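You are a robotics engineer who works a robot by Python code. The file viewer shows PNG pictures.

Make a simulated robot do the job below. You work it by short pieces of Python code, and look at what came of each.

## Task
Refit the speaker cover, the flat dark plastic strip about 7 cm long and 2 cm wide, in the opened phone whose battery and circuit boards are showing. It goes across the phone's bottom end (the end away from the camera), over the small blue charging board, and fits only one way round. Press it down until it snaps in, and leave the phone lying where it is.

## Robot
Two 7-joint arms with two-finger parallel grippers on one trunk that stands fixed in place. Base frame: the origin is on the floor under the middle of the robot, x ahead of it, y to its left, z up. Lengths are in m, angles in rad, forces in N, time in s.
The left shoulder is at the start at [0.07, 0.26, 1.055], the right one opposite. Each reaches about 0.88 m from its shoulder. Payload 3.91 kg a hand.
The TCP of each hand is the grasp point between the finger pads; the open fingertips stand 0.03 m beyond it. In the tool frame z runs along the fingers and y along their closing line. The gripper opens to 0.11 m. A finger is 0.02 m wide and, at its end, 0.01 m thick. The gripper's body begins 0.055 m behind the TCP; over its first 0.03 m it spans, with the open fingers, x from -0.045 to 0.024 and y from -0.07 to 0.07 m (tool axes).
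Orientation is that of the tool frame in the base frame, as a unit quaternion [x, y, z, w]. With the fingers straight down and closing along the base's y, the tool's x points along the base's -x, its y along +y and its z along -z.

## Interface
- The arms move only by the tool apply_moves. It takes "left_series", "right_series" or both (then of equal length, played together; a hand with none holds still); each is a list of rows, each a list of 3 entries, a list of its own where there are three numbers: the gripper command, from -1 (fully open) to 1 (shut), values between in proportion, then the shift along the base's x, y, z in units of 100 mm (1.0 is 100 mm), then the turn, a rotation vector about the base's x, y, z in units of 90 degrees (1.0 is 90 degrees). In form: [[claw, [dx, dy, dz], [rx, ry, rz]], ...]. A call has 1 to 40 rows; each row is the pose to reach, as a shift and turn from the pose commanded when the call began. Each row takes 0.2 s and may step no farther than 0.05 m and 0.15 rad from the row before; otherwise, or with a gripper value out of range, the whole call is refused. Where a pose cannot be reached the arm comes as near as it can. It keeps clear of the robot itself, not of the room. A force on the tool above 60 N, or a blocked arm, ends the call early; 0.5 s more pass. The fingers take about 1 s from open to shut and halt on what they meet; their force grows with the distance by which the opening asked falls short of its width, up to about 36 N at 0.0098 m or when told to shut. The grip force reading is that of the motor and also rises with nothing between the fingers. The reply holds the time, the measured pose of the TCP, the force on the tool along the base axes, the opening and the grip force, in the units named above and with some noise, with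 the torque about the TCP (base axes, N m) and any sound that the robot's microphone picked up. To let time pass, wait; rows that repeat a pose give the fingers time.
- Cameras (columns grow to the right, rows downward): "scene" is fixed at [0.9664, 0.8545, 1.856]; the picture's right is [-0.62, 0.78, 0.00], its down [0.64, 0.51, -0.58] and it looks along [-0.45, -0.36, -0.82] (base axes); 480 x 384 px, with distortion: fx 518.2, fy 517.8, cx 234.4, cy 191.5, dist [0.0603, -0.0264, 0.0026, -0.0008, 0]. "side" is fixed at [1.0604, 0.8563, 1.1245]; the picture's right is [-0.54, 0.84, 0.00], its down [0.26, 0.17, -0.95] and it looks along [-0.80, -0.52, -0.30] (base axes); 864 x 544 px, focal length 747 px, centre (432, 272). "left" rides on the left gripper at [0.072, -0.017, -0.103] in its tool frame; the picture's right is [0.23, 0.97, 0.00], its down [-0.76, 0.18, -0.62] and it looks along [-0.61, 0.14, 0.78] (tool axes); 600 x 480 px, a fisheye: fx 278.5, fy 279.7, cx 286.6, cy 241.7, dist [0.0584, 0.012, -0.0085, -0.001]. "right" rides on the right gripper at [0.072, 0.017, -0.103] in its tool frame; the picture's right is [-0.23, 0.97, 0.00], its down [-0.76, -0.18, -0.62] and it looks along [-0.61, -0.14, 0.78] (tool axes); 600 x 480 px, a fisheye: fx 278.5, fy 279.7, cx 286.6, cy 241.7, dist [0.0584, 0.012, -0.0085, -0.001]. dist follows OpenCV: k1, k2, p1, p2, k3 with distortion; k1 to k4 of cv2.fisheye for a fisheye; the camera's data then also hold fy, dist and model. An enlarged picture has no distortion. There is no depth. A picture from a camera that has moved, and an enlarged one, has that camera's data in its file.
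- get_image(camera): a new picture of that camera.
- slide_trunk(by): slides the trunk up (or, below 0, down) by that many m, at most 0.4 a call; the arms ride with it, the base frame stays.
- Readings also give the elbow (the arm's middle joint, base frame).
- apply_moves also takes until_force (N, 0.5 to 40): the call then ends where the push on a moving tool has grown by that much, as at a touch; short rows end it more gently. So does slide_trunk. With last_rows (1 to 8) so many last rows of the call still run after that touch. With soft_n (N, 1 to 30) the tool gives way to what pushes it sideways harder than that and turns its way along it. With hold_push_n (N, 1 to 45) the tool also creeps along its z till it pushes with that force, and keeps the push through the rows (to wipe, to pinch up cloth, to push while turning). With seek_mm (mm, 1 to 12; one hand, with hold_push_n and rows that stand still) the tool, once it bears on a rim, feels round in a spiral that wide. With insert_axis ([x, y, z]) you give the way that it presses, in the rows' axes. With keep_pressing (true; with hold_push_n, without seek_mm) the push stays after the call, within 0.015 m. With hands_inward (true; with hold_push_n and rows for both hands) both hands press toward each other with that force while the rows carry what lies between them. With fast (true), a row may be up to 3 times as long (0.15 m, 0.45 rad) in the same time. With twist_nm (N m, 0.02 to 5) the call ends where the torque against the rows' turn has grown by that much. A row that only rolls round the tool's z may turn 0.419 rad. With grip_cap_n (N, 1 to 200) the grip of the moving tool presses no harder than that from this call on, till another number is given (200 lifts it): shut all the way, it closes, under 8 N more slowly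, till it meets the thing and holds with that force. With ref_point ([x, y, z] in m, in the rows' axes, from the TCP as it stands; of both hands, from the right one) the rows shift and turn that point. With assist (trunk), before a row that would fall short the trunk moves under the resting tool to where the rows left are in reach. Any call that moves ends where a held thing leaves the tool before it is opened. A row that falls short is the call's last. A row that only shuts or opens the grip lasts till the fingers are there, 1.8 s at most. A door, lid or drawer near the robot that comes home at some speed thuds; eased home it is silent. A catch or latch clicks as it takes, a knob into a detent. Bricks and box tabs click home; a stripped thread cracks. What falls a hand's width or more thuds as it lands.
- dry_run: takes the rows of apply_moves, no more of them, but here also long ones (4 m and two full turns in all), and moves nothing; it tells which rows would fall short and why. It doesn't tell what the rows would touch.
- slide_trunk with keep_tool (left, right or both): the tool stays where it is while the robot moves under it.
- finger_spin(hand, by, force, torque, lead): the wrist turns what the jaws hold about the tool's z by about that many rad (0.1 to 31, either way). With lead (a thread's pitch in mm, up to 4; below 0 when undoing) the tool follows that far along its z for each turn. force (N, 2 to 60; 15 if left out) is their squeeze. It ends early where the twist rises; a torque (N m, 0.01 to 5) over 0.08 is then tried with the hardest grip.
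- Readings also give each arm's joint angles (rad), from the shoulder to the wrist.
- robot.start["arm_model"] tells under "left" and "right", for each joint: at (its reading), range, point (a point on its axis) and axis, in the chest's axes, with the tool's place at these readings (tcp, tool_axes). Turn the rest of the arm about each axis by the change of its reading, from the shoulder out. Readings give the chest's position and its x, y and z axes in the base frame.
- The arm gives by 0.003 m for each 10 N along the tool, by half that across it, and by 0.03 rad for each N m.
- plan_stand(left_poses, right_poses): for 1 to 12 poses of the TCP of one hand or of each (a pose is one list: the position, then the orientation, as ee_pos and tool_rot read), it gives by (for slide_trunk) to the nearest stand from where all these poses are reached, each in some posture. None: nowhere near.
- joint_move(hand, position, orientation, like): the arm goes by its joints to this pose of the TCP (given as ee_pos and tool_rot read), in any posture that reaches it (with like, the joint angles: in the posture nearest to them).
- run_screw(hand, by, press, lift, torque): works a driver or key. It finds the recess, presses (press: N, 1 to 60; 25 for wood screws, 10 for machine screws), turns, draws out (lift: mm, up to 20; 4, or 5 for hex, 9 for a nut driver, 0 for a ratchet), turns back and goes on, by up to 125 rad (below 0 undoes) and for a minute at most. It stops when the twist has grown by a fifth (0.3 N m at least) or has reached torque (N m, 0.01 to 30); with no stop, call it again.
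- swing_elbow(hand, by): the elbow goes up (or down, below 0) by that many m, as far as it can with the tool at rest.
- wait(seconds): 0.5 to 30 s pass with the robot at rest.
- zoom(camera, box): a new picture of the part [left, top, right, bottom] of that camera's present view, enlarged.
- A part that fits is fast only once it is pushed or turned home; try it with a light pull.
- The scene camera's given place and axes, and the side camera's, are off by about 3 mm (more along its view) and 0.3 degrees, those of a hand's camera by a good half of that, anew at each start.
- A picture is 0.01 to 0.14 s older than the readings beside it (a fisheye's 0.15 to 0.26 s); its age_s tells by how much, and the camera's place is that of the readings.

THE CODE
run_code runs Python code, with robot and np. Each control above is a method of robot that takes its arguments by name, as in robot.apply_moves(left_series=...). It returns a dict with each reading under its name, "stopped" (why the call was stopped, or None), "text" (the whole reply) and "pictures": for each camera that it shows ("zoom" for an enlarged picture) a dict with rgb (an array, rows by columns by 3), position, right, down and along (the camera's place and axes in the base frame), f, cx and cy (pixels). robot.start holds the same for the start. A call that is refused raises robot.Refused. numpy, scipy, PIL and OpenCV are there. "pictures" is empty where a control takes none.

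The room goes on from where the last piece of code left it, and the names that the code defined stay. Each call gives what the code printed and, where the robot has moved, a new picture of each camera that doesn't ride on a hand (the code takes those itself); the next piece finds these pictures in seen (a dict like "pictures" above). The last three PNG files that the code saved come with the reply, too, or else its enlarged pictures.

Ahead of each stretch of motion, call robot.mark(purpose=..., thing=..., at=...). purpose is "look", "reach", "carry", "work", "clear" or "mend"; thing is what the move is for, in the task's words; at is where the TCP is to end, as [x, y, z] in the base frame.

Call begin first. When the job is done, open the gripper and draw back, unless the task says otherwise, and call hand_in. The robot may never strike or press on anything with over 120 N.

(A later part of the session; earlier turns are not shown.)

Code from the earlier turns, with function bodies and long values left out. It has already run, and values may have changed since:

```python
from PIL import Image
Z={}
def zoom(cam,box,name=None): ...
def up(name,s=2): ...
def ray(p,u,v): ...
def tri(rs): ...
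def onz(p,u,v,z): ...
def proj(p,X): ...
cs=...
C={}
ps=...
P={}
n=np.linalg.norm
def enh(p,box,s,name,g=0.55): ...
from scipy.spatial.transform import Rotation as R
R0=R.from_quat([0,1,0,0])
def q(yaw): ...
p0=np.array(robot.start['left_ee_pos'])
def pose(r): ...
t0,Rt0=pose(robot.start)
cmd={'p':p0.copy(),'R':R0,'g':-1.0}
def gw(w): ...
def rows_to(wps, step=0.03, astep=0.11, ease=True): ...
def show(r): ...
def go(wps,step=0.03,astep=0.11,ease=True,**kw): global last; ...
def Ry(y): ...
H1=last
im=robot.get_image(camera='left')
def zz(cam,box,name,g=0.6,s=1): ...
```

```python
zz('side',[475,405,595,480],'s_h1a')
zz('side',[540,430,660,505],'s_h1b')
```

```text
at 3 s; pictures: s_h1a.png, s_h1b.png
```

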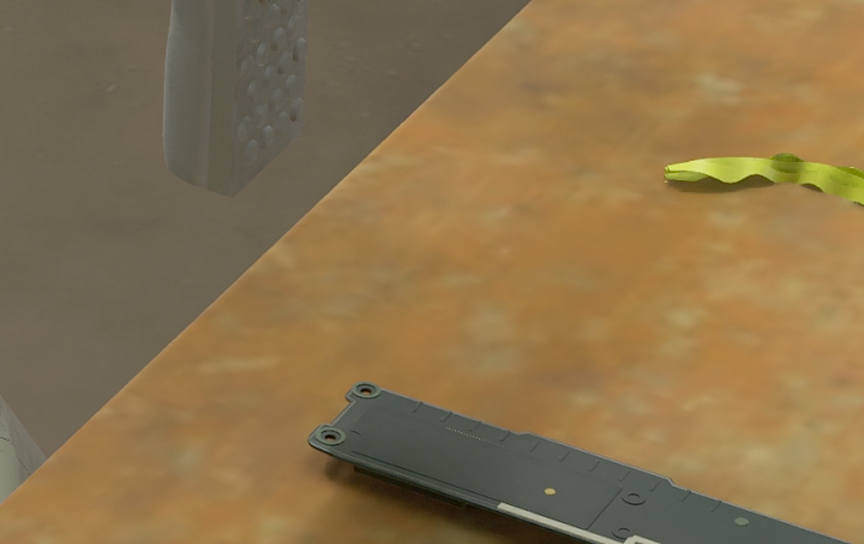

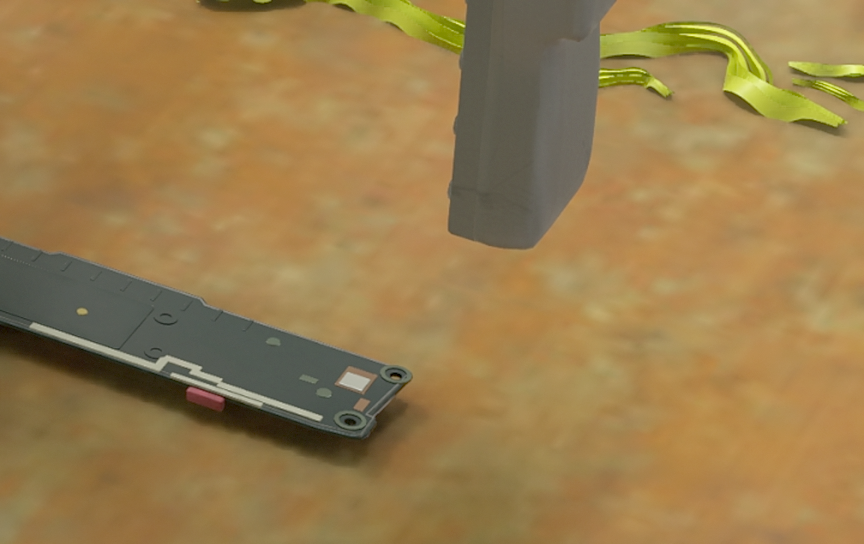

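```python
print(im['text'],im['taken'])
from scipy.optimize import least_squares
# observations: (picture, station, point, u, v)
OBS=[]
def ob(pic,st,d,s=1):
    for k,(u,v) in d.items(): OBS.append((pic,st,k,u/s,v/s))
ob('s_cover',0,{k:cs[k][0] for k in 'ABCD'});ob('c_cover',0,{k:cs[k][1] for k in 'ABCD'},2)
ob('s_cover',0,{'gold':cs['gold'][0],'sq':(657,331)});ob('c_cover',0,{'gold':cs['gold'][1],'sq':(714,503)},2)
ob('s_end',0,{k:ps[k][0] for k in ['P1','P2','P3','P4']});ob('c_end',0,{k:ps[k][1] for k in ['P1','P2','P3','P4']},2)
ob('l_end',0,{'P1':(247,214),'P2':(297,218),'P3':(90,478),'P4':(129,487)})
ob('l_f1',0,{'f+-':(455,177),'f--':(457,342)});ob('l_f2',0,{'f++':(220,128),'f-+':(146,272)})
ob('s_fing',0,{'f--':(123,325),'f+-':(176,307),'f-+':(617,405)})
ob('h1a',1,{'A':(836,287),'B':(827,515),'f+-':(445,423),'f--':(428,835)},2)
ob('h1b',1,{'D':(489,373),'C':(393,575),'sq':(396,432),'f++':(842,655),'f-+':(675,1010)},2)
ob('h1',1,{'gold':(263.5,338.5)})
ob('c_h1',1,{'f--':(157,253),'f-+':(603,572)},2)
ob('s_h1a',1,{'f--':(232,197),'f+-':(302,131)});ob('s_h1b',1,{'f-+':(448,233)})
ST={0:(t0,Rt0,0.11),1:(*pose(H1),0.0862)}
HP={'l_end','l_f1','l_f2','h1','h1a','h1b'}
def camM(p): return np.array([p['right'],p['down'],p['along']]).T
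Mt=R.from_matrix(Rt0.inv().as_matrix()@camM(Z['l_f1'])); print(Mt.as_matrix(), (ST[1][1].inv().as_matrix()@camM(Z['h1'])), ST[1][1].inv().apply(Z['h1']['position']-ST[1][0]))
ct=np.array([0.072,-0.017,-0.103])
def BA(init,toolpts=(),verbose=True):
    names=sorted({o[2] for o in OBS if o[2][0]!='f'}); sts=sorted(ST)
    x0=np.r_[np.zeros(18),0,0,0,np.zeros(6*len(sts)),np.concatenate([init[k] for k in names])]
    def unpack(x):
        S={s:(ST[s][0]+x[21+6*i:24+6*i],R.from_rotvec(x[24+6*i:27+6*i])*ST[s][1],ST[s][2]) for i,s in enumerate(sts)}
        X={k:x[21+6*len(sts)+3*i:24+6*len(sts)+3*i] for i,k in enumerate(names)}
        return S,X
    def cam(x,S,pic,st):
        p=Z[pic]
        if pic[0] in 'lh':
            t,Rr,_=S[st]; o=t+Rr.apply(ct+x[12:15]); M=(Rr*R.from_rotvec(x[15:18])*Mt).as_matrix()
        else:
            j=0 if pic[0]=='s' else 6
            o=p['position']+x[j:j+3]; M=R.from_rotvec(x[j+3:j+6]).as_matrix()@camM(p)
        return dict(position=o,right=M[:,0],down=M[:,1],along=M[:,2],f=p['f'],cx=p['cx'],cy=p['cy'],rgb=p['rgb'])
    def res(x):
        S,X=unpack(x); r=[]; cc={}
        for pic,st,k,u,v in OBS:
            if k[0]=='f':
                t,Rr,w=S[st]; sx=1 if k[1]=='+' else -1; sy=1 if k[2]=='+' else -1
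                Pt=t+Rr.apply([sx*(0.01+x[18]),sy*(w/2+x[19]),0.028+x[20]])
            elif k in toolpts: Pt=S[st][0]+S[st][1].apply(X[k])
            else: Pt=X[k]
            if (pic,st) not in cc: cc[pic,st]=cam(x,S,pic,st)
            r+=list((proj(cc[pic,st],Pt)-[u,v])/1.0)
        pr=np.r_[[.003]*3,[.005]*3,[.003]*3,[.005]*3,[.002]*3,[.003]*3,.001,.001,.003,([.0004]*3+[.0015]*3)*len(sts)]
        return np.r_[r,x[:len(pr)]/pr]
    s=least_squares(res,x0,x_scale=1e-3,loss='soft_l1',f_scale=2); x=s.x; S,X=unpack(x)
    if verbose:
        print('side',x[:6],'scene',x[6:12],'\nhand',x[12:18],'fing',x[18:21]); print(x[21:21+6*len(sts)].reshape(-1,6))
        rr=s.fun[:2*len(OBS)].reshape(-1,2); print('rms',np.sqrt((rr**2).mean()),[(o[:3],e.round(1)) for o,e in zip(OBS,rr) if n(e)>2])
    return x,S,X,(lambda pic,st:cam(x,S,pic,st))
init={**C,**P,'sq':C['D']}
x,S,X,CAM=BA(init)
for k in X: print(k,X[k]*1000)
for a,b in ['AD','BC','AB','CD',('P2','P4'),('P1','P3'),('P1','P2'),('P3','P4')]: d=X[b]-X[a];print(a,b,n(d)*1000,np.degrees(np.arctan2(d[1],d[0])))
```

```text
taken 
[[ 0.2269 -0.7615 -0.6072]
 [ 0.9739  0.1762  0.1429]
 [-0.0018 -0.6237  0.7816]] [[ 0.2288 -0.7612 -0.6068]
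 [ 0.9734  0.1763  0.146 ]
 [-0.0041 -0.6242  0.7813]] [ 0.0728 -0.0166 -0.1026]
side [-0.0008  0.0016  0.0003  0.0034 -0.0022  0.0008] scene [ 0.0022 -0.0006  0.001  -0.0008  0.0004 -0.0003] 
hand [ 0.0002  0.0012  0.0001  0.0007 -0.0005  0.0008] fing [-0.0003  0.0009  0.0012]
[[ 0.0002 -0.      0.     -0.0005 -0.0008 -0.001 ]
 [-0.0002 -0.     -0.0001  0.0002  0.0003  0.0004]]
rms 0.49139580721425363 []
A [513.8476 607.1744 754.2083]
B [525.8794 608.1573 754.2592]
C [525.8866 672.2856 754.2108]
D [513.8983 673.2941 754.109 ]
P1 [272.9389 628.1042 754.5462]
P2 [270.9125 640.0346 754.4358]
P3 [336.9019 632.9574 754.6854]
P4 [336.9444 645.0221 754.7087]
gold [522.2366 636.2639 754.2543]
sq [518.0574 669.6547 754.2252]
A D 66.11981170017403 89.95608643594854
B C 64.1283075158075 89.99357943365855
A B 12.071998990433885 4.670566443806201
C D 12.031086415020905 175.19160045727725
P2 P4 66.22054845324608 4.319421510135055
P1 P3 64.14693325770743 4.339020302300056
P1 P2 12.1017925796089 99.63970443761391
P3 P4 12.06478662186808 89.79775354758007
at 3 s; pictures: none, as the robot has not moved
```

```python
import cv2
def frame(a,b,c,d):
    o=(a+b+c+d)/4; ex=(d-a)+(c-b); ex[2]=0; ex/=n(ex); return o,np.array([ex,np.cross([0,0,1],ex),[0,0,1]]).T
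oc,Mc=frame(*[X[k] for k in 'ABCD']); op,Mp=frame(*[X[k] for k in ['P2','P1','P3','P4']])
print(oc,op)
lc=lambda p:(Mc.T@(p-oc)*1000).round(2); lp=lambda p:(Mp.T@(p-op)*1000).round(2)
for pic,uv in [('h1a',(808,248)),('h1a',(799,328)),('h1a',(826,343)),('h1a',(788,468)),('h1a',(786,541)),('h1a',(880,577)),('h1b',(526,345)),('h1b',(432,537)),('h1b',(447,545)),('h1b',(419,612)),('h1b',(315,610)),('h1b',(10,203)),('h1b',(25,230))]:
    print(pic,uv,lc(onz(CAM(pic,1),uv[0]/2,uv[1]/2,oc[2])))
print('blocks at table z=.750')
for pic,uv in [('h1a',(935,232)),('h1b',(205,231)),('h1b',(430,280))]:
    print(pic,uv,lc(onz(CAM(pic,1),uv[0]/2,uv[1]/2,.750)))
for pic,uv in [('h1a',(920,254)),('h1b',(205,256)),('h1b',(440,305))]:
    print(pic,uv,lc(onz(CAM(pic,1),uv[0]/2,uv[1]/2,.7532)))
print('box near', lc(onz(CAM('s_cover',0),80+222/3,120+343/3,.750)),lc(onz(CAM('s_cover',0),80+575/3,120+462/3,.750)))
enh(Z['s_end'],[290,70,610,270],4,'e1'); enh(Z['s_end'],[100,330,420,530],4,'e2'); 
a=Z['l_end']['rgb'][170:270,210:340]; b=Z['l_end']['rgb'][430:530,55:185]
enh({'rgb':np.vstack([a,b])},[0,0,130,200],6,'e3')
```

```text
[0.5199 0.6402 0.7542] [0.3044 0.6365 0.7546]
h1a (808, 248) [-34.61   7.64   0.  ]
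h1a (799, 328) [-34.6    3.51   0.  ]
h1a (826, 343) [-33.2    3.06   0.  ]
h1a (788, 468) [-34.34  -3.97   0.  ]
h1a (786, 541) [-34.01  -7.99   0.  ]
h1a (880, 577) [-28.99  -8.85   0.  ]
h1b (526, 345) [34.31  7.89  0.  ]
h1b (432, 537) [33.3  -3.42  0.  ]
h1b (447, 545) [34.23 -3.67  0.  ]
h1b (419, 612) [34.12 -7.78  0.  ]
h1b (315, 610) [28.68 -8.96  0.  ]
h1b (10, 203) [6.93 9.01 0.  ]
h1b (25, 230) [8.02 7.84 0.  ]
blocks at table z=.750
h1a (935, 232) [-28.95   8.28  -4.2 ]
h1b (205, 231) [17.56  8.27 -4.2 ]
h1b (430, 280) [29.56  8.45 -4.2 ]
h1a (920, 254) [-29.28   8.24  -1.  ]
h1b (205, 256) [17.3   8.24 -1.  ]
h1b (440, 305) [29.63  8.52 -1.  ]
box near [-28.68  -5.41  -4.2 ] [-13.84  -5.39  -4.2 ]
at 3 s; pictures: e1.png, e2.png, e3.png
```

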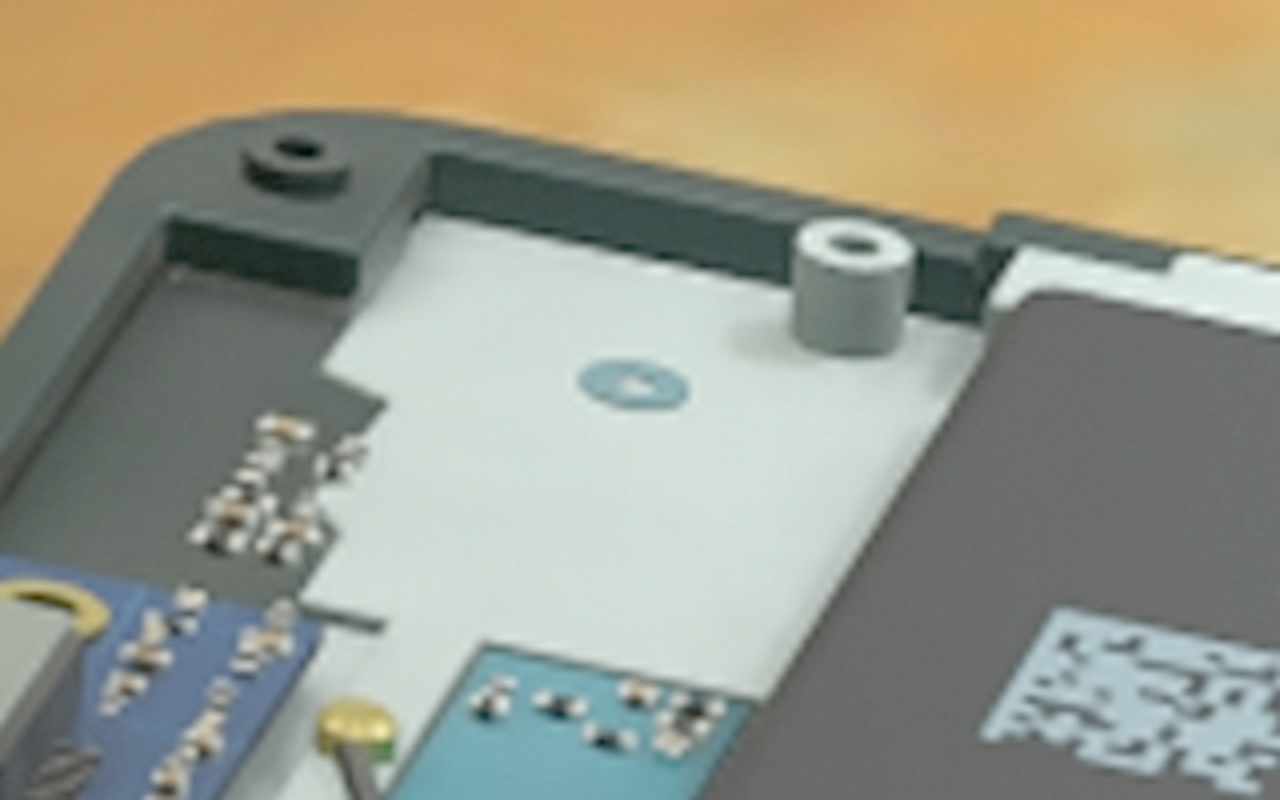

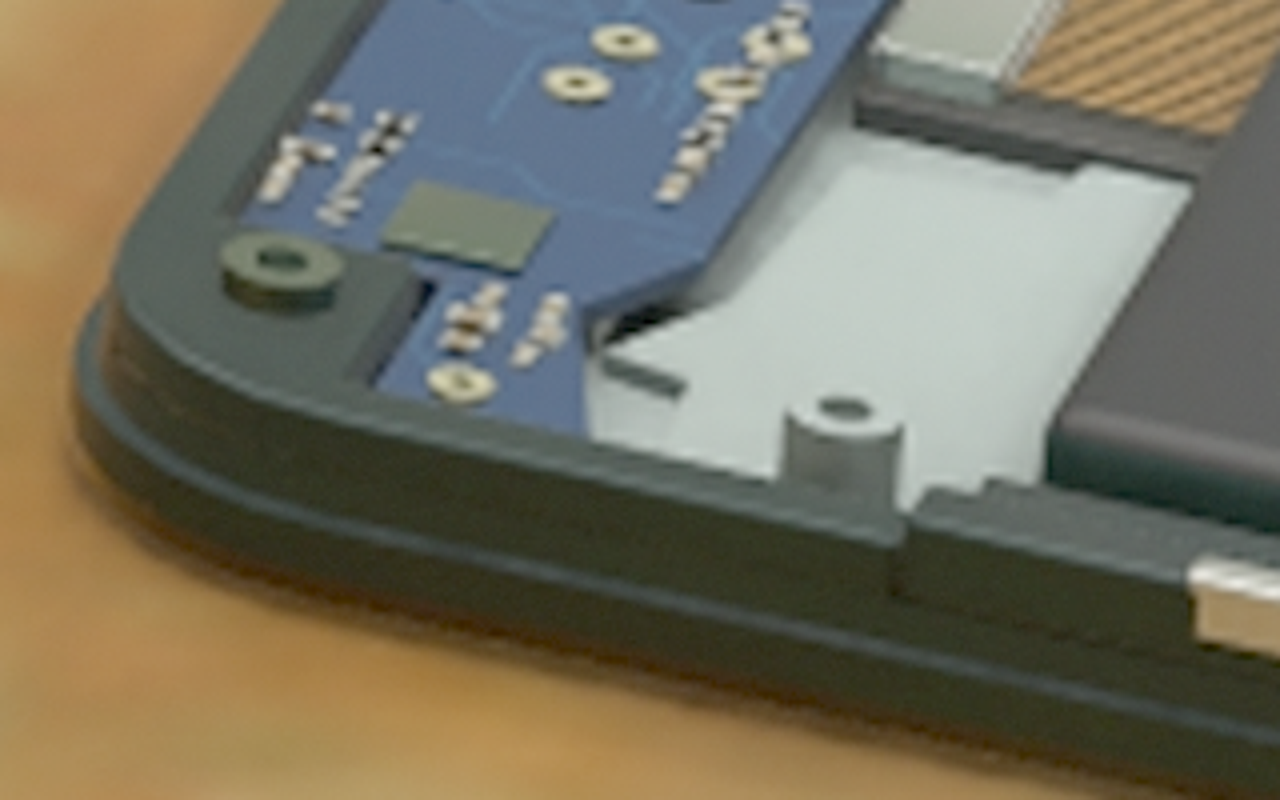

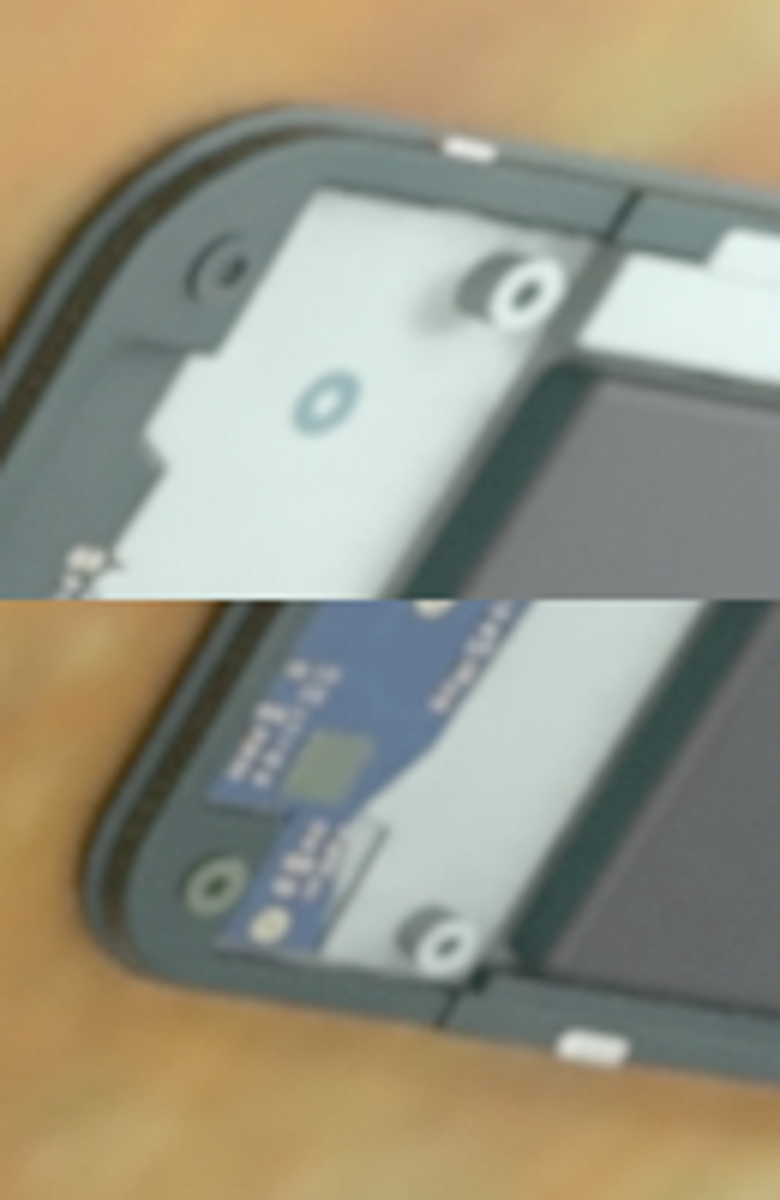

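```python
robot.mark(purpose='reach',thing='speaker cover',at=[0.5219,0.6396,0.7817])
go([([0.5219,0.6396,0.7817],R.from_euler('x',0.15,degrees=True)*Ry(0.1),gw(0.077))],step=0.008)
H2=last
zz('left',[185,150,275,240],'h2a',s=2)
zz('left',[295,180,385,270],'h2b',s=2)
zz('side',[495,430,620,508],'s_h2')
print(Z['h2a']['position'])
```

```text
t 4.9 stop None pos [0.5218 0.638  0.7816] rot [-0.3438  0.0007  0.2292] F [0.5, 0.3, 0.0] M [-0.03, -0.03, 0.01] w 0.0786 gf 0.1
    left joints allow a turn about the tool's z of: [5.585, -1.222]
[0.4502 0.621  0.8838]
at 5 s; pictures: scene, side, h2a.png, h2b.png, s_h2.png
```

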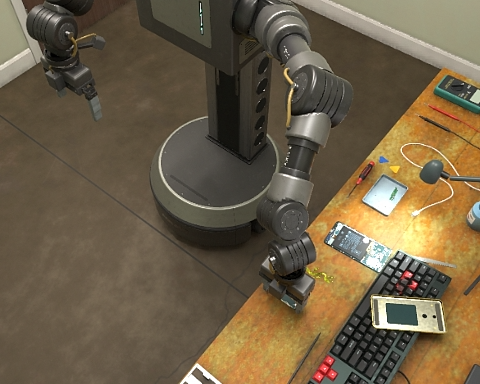

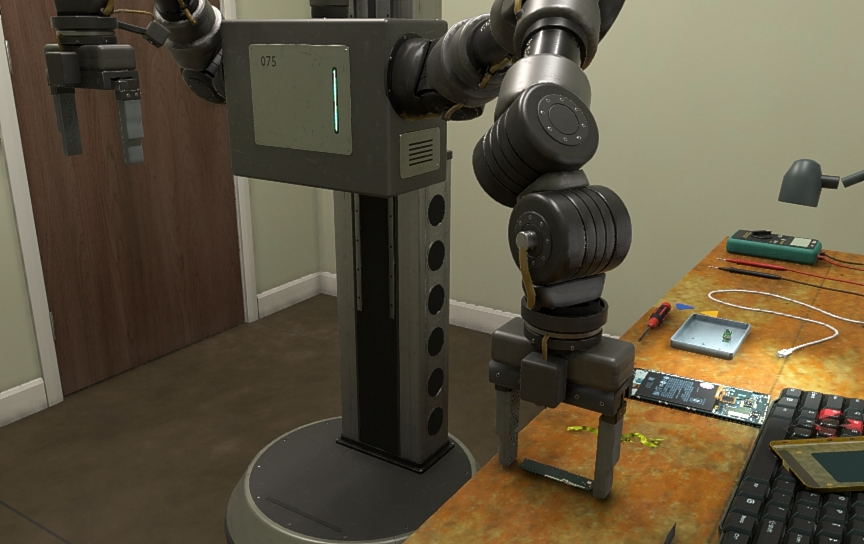

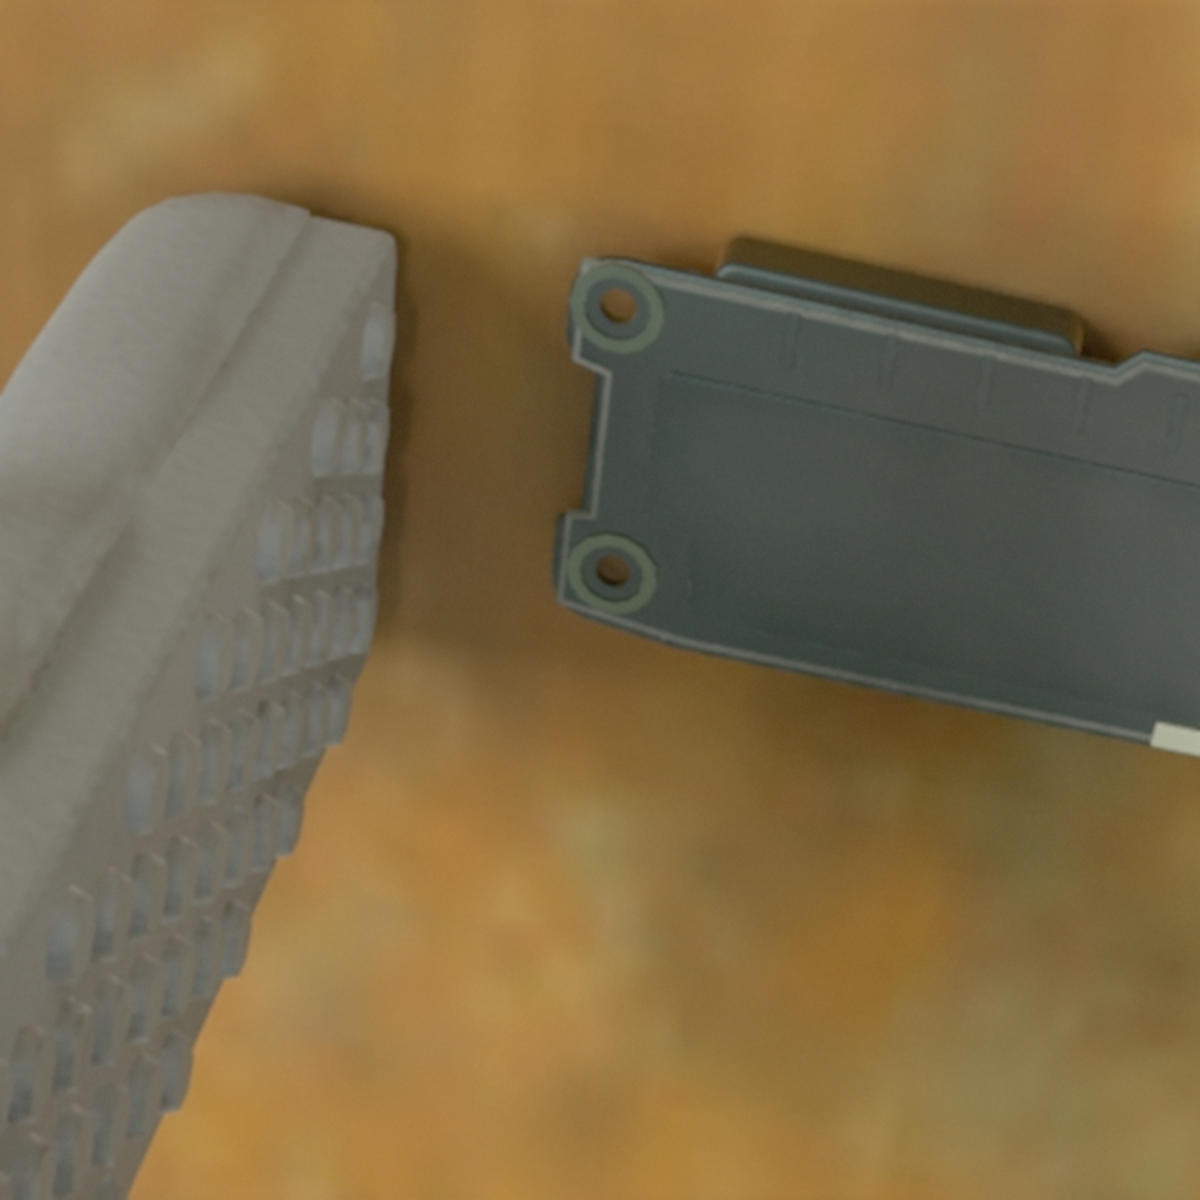

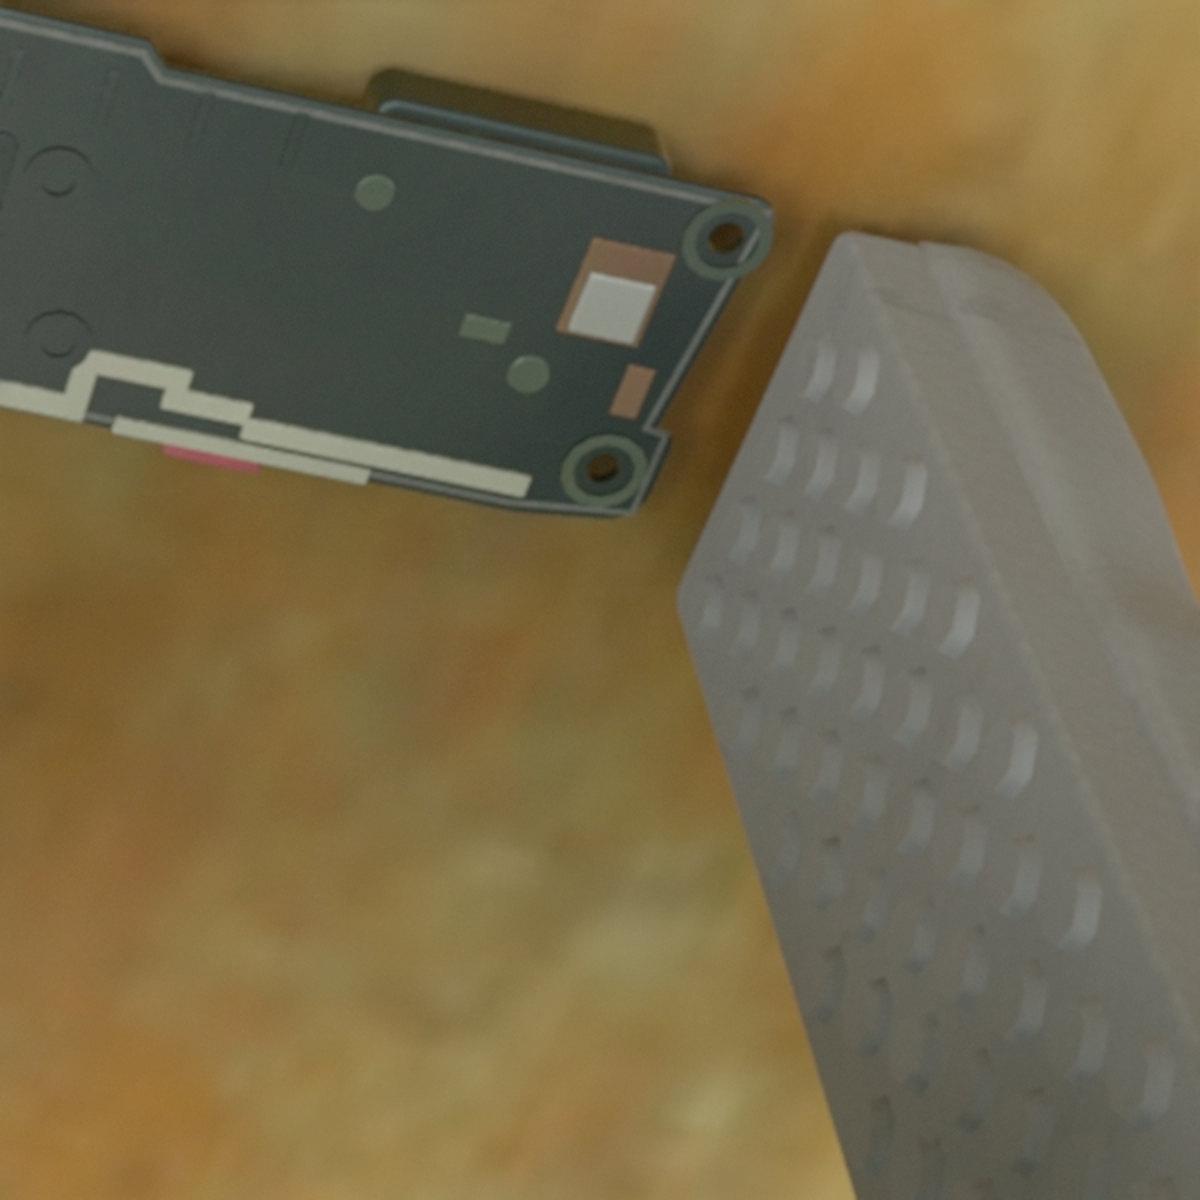

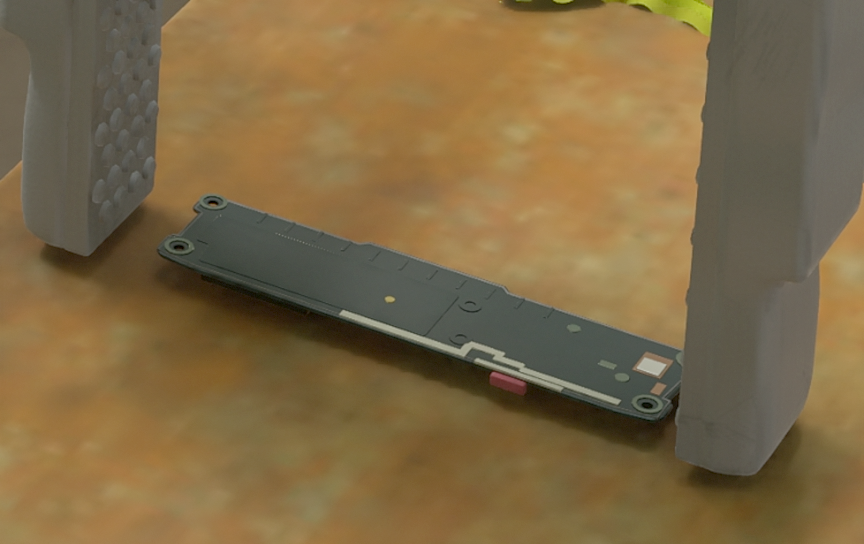

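```python
ST[2]=(*pose(H2),0.0786)
ob('h2a',2,{'A':(617,308),'B':(612,574),'f+-':(398,234),'f--':(371,657)},2)
ob('h2b',2,{'D':(727,240),'C':(604,470),'sq':(612,308),'f++':(840,230),'f-+':(675,603)},2)
ob('s_h2',2,{'f--':(89,257),'f+-':(154,190),'f-+':(675,457),'A':(212,202),'B':(178,246),'C':(647,403),'gold':(390,299.5)})
x,S,X,CAM=BA(X)
for k in X: print(k,X[k]*1000, S[2][1].inv().apply(X[k]-S[2][0])*1000)
print(S[2][0],np.degrees((S[2][1]*R0.inv()).as_euler('xyz')))
```

```text
side [-0.0015  0.001  -0.0005  0.0029 -0.0008  0.0005] scene [ 0.0019 -0.0012 -0.     -0.0008  0.0011 -0.0003] 
hand [-0.0001  0.0011 -0.0005  0.0003  0.0008  0.0001] fing [-0.0003  0.0007  0.0005]
[[ 0.0001  0.0001  0.     -0.0011 -0.001  -0.0012]
 [-0.0007 -0.0003 -0.0003 -0.0001  0.0008  0.0005]
 [ 0.0005  0.0002  0.0002  0.0011 -0.0003  0.0005]]
rms 0.7380987478874856 [(('l_f2', 0, 'f-+'), array([-1.8,  1.4])), (('h2b', 2, 'f-+'), array([ 0.9, -2. ])), (('s_h2', 2, 'f--'), array([-3.8, -0.3])), (('s_h2', 2, 'f+-'), array([-1.4, -1.9]))]
A [513.2495 606.9203 754.719 ] [  9.208  -31.1034  27.265 ]
B [525.2367 607.9111 754.755 ] [ -2.7835 -30.1673  27.2284]
C [525.211  671.8752 754.672 ] [-3.0487 33.7959 26.9979]
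D [513.2748 672.8778 754.5936] [ 8.8829 34.8531 27.0673]
P1 [272.7108 627.827  755.4425] [249.6489  -9.1071  26.3543]
P2 [270.6814 639.7401 755.3252] [251.6242   2.8155  26.4125]
P3 [336.585  632.6613 755.4938] [185.7535  -4.5637  26.3018]
P4 [336.6224 644.7077 755.5071] [185.6612   7.4823  26.2296]
gold [521.6107 635.9302 754.749 ] [ 0.715  -2.1324 27.0958]
sq [517.4171 669.275  754.7157] [ 4.7569 31.2309 26.9643]
[0.5223 0.6382 0.7818] [-0.2808 -0.0189  0.2606]
at 5 s; pictures: none, as the robot has not moved
```

```python
robot.mark(purpose='reach',thing='speaker cover',at=[0.5219,0.6400,0.7813])
d=[0,0.012,-0.004]
last=robot.apply_moves(left_series=[[gw(0.074),d,[0,0,0]],[1,d,[0,0,0]]],grip_cap_n=12); show(last)
cmd['p']=cmd['p']+np.array(d)/10; cmd['g']=1.0
H3=last
zz('left',[185,150,275,240],'h3a',s=2)
zz('left',[295,180,385,270],'h3b',s=2)
zz('side',[495,430,620,508],'s_h3')
```

```text
t 6.2 stop None pos [0.5228 0.6392 0.782 ] rot [ 0.1146 -0.0003  0.3438] F [-0.6, -1.4, 1.1] M [-0.03, -0.01, -0.01] w 0.0693 gf 10.7
    left joints allow a turn about the tool's z of: [5.585, -1.222]
at 6 s; pictures: scene, side, h3a.png, h3b.png, s_h3.png
```

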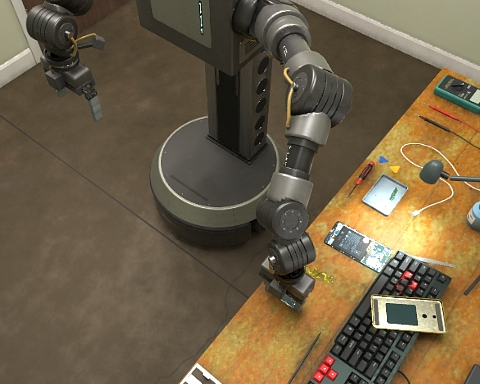

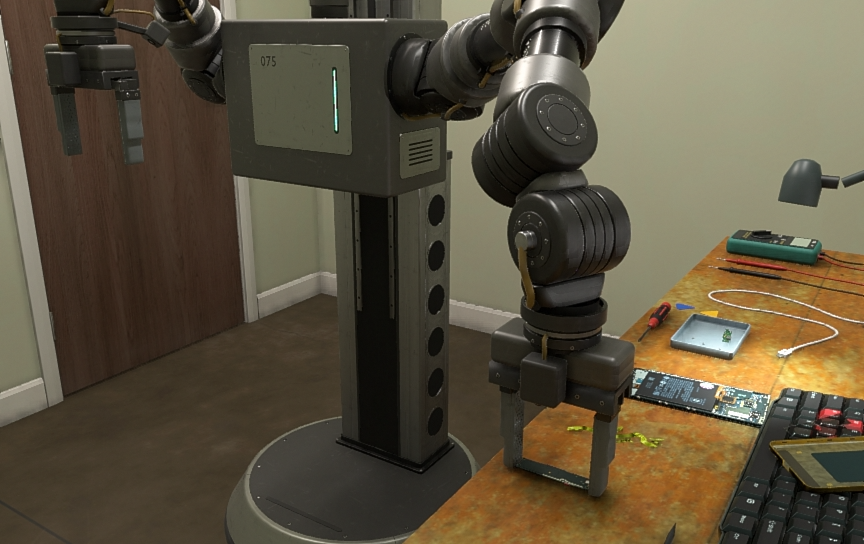

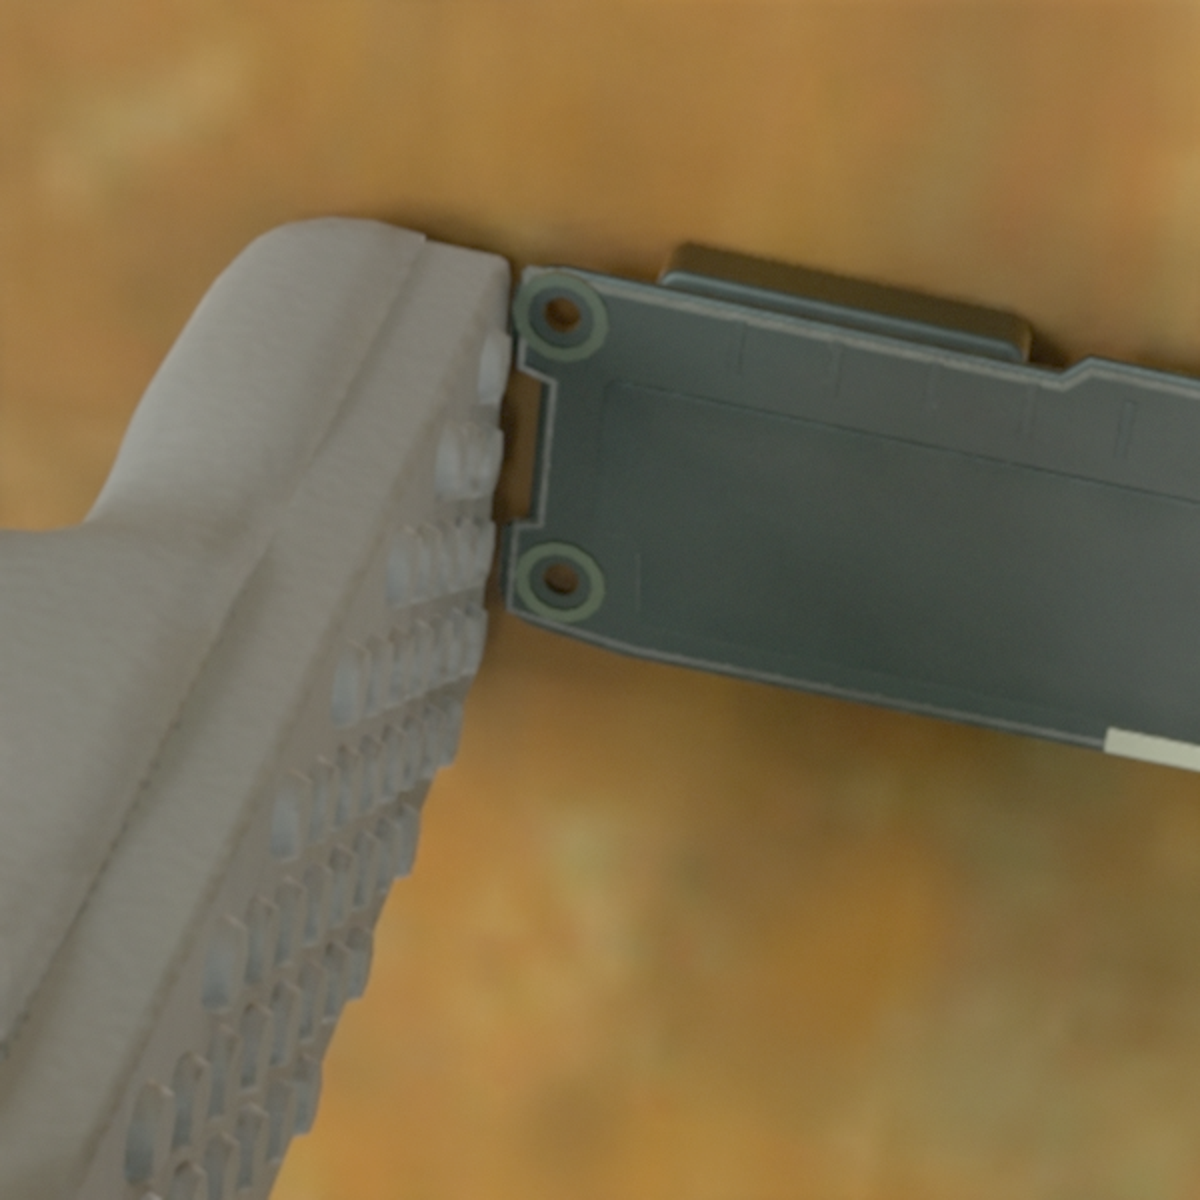

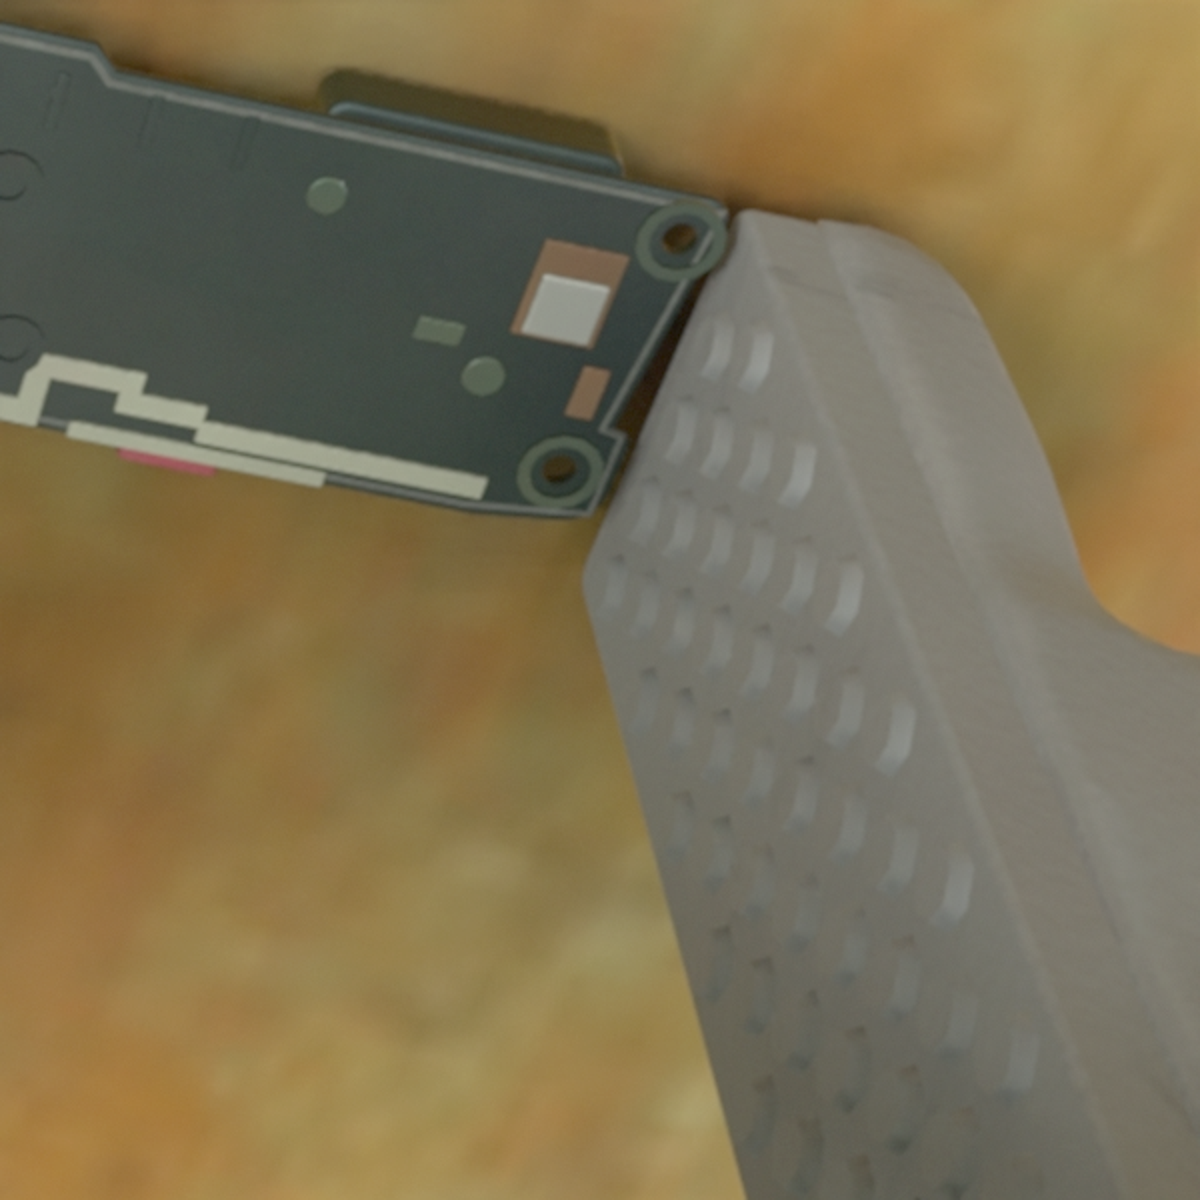

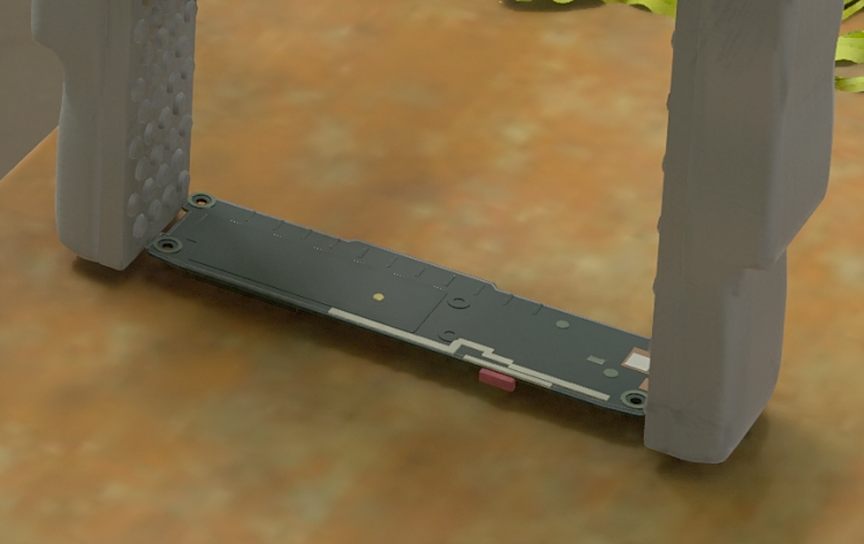

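```python
robot.mark(purpose='carry',thing='speaker cover',at=[0.3043,0.6332,0.7930])
go([([0.5200,0.6405,0.803],Ry(-1),1),([0.42,0.636,0.830],Ry(-45),1),([0.308,0.6333,0.812],Ry(-84.5),1),([0.3043,0.6332,0.7930],Ry(-85.5),1)],step=0.018,astep=0.11)
H4=last
im=robot.get_image(camera='left'); Image.fromarray(im['pictures']['left']['rgb']).save('l.png')
zz('left',[185,130,275,220],'h4a',s=2)
zz('left',[290,155,380,245],'h4b',s=2)
zz('side',[585,335,695,405],'s_h4')
```

```text
t 10.8 stop None pos [0.3058 0.6317 0.7949] rot [ -0.0068  -0.1619 -85.218 ] F [-0.3, 0.5, 0.7] M [0.02, -0.01, -0.03] w 0.0693 gf 10.9
    left joints allow a turn about the tool's z of: [3.665, -2.618]
at 11 s; pictures: scene, side, h4a.png, h4b.png, s_h4.png
```

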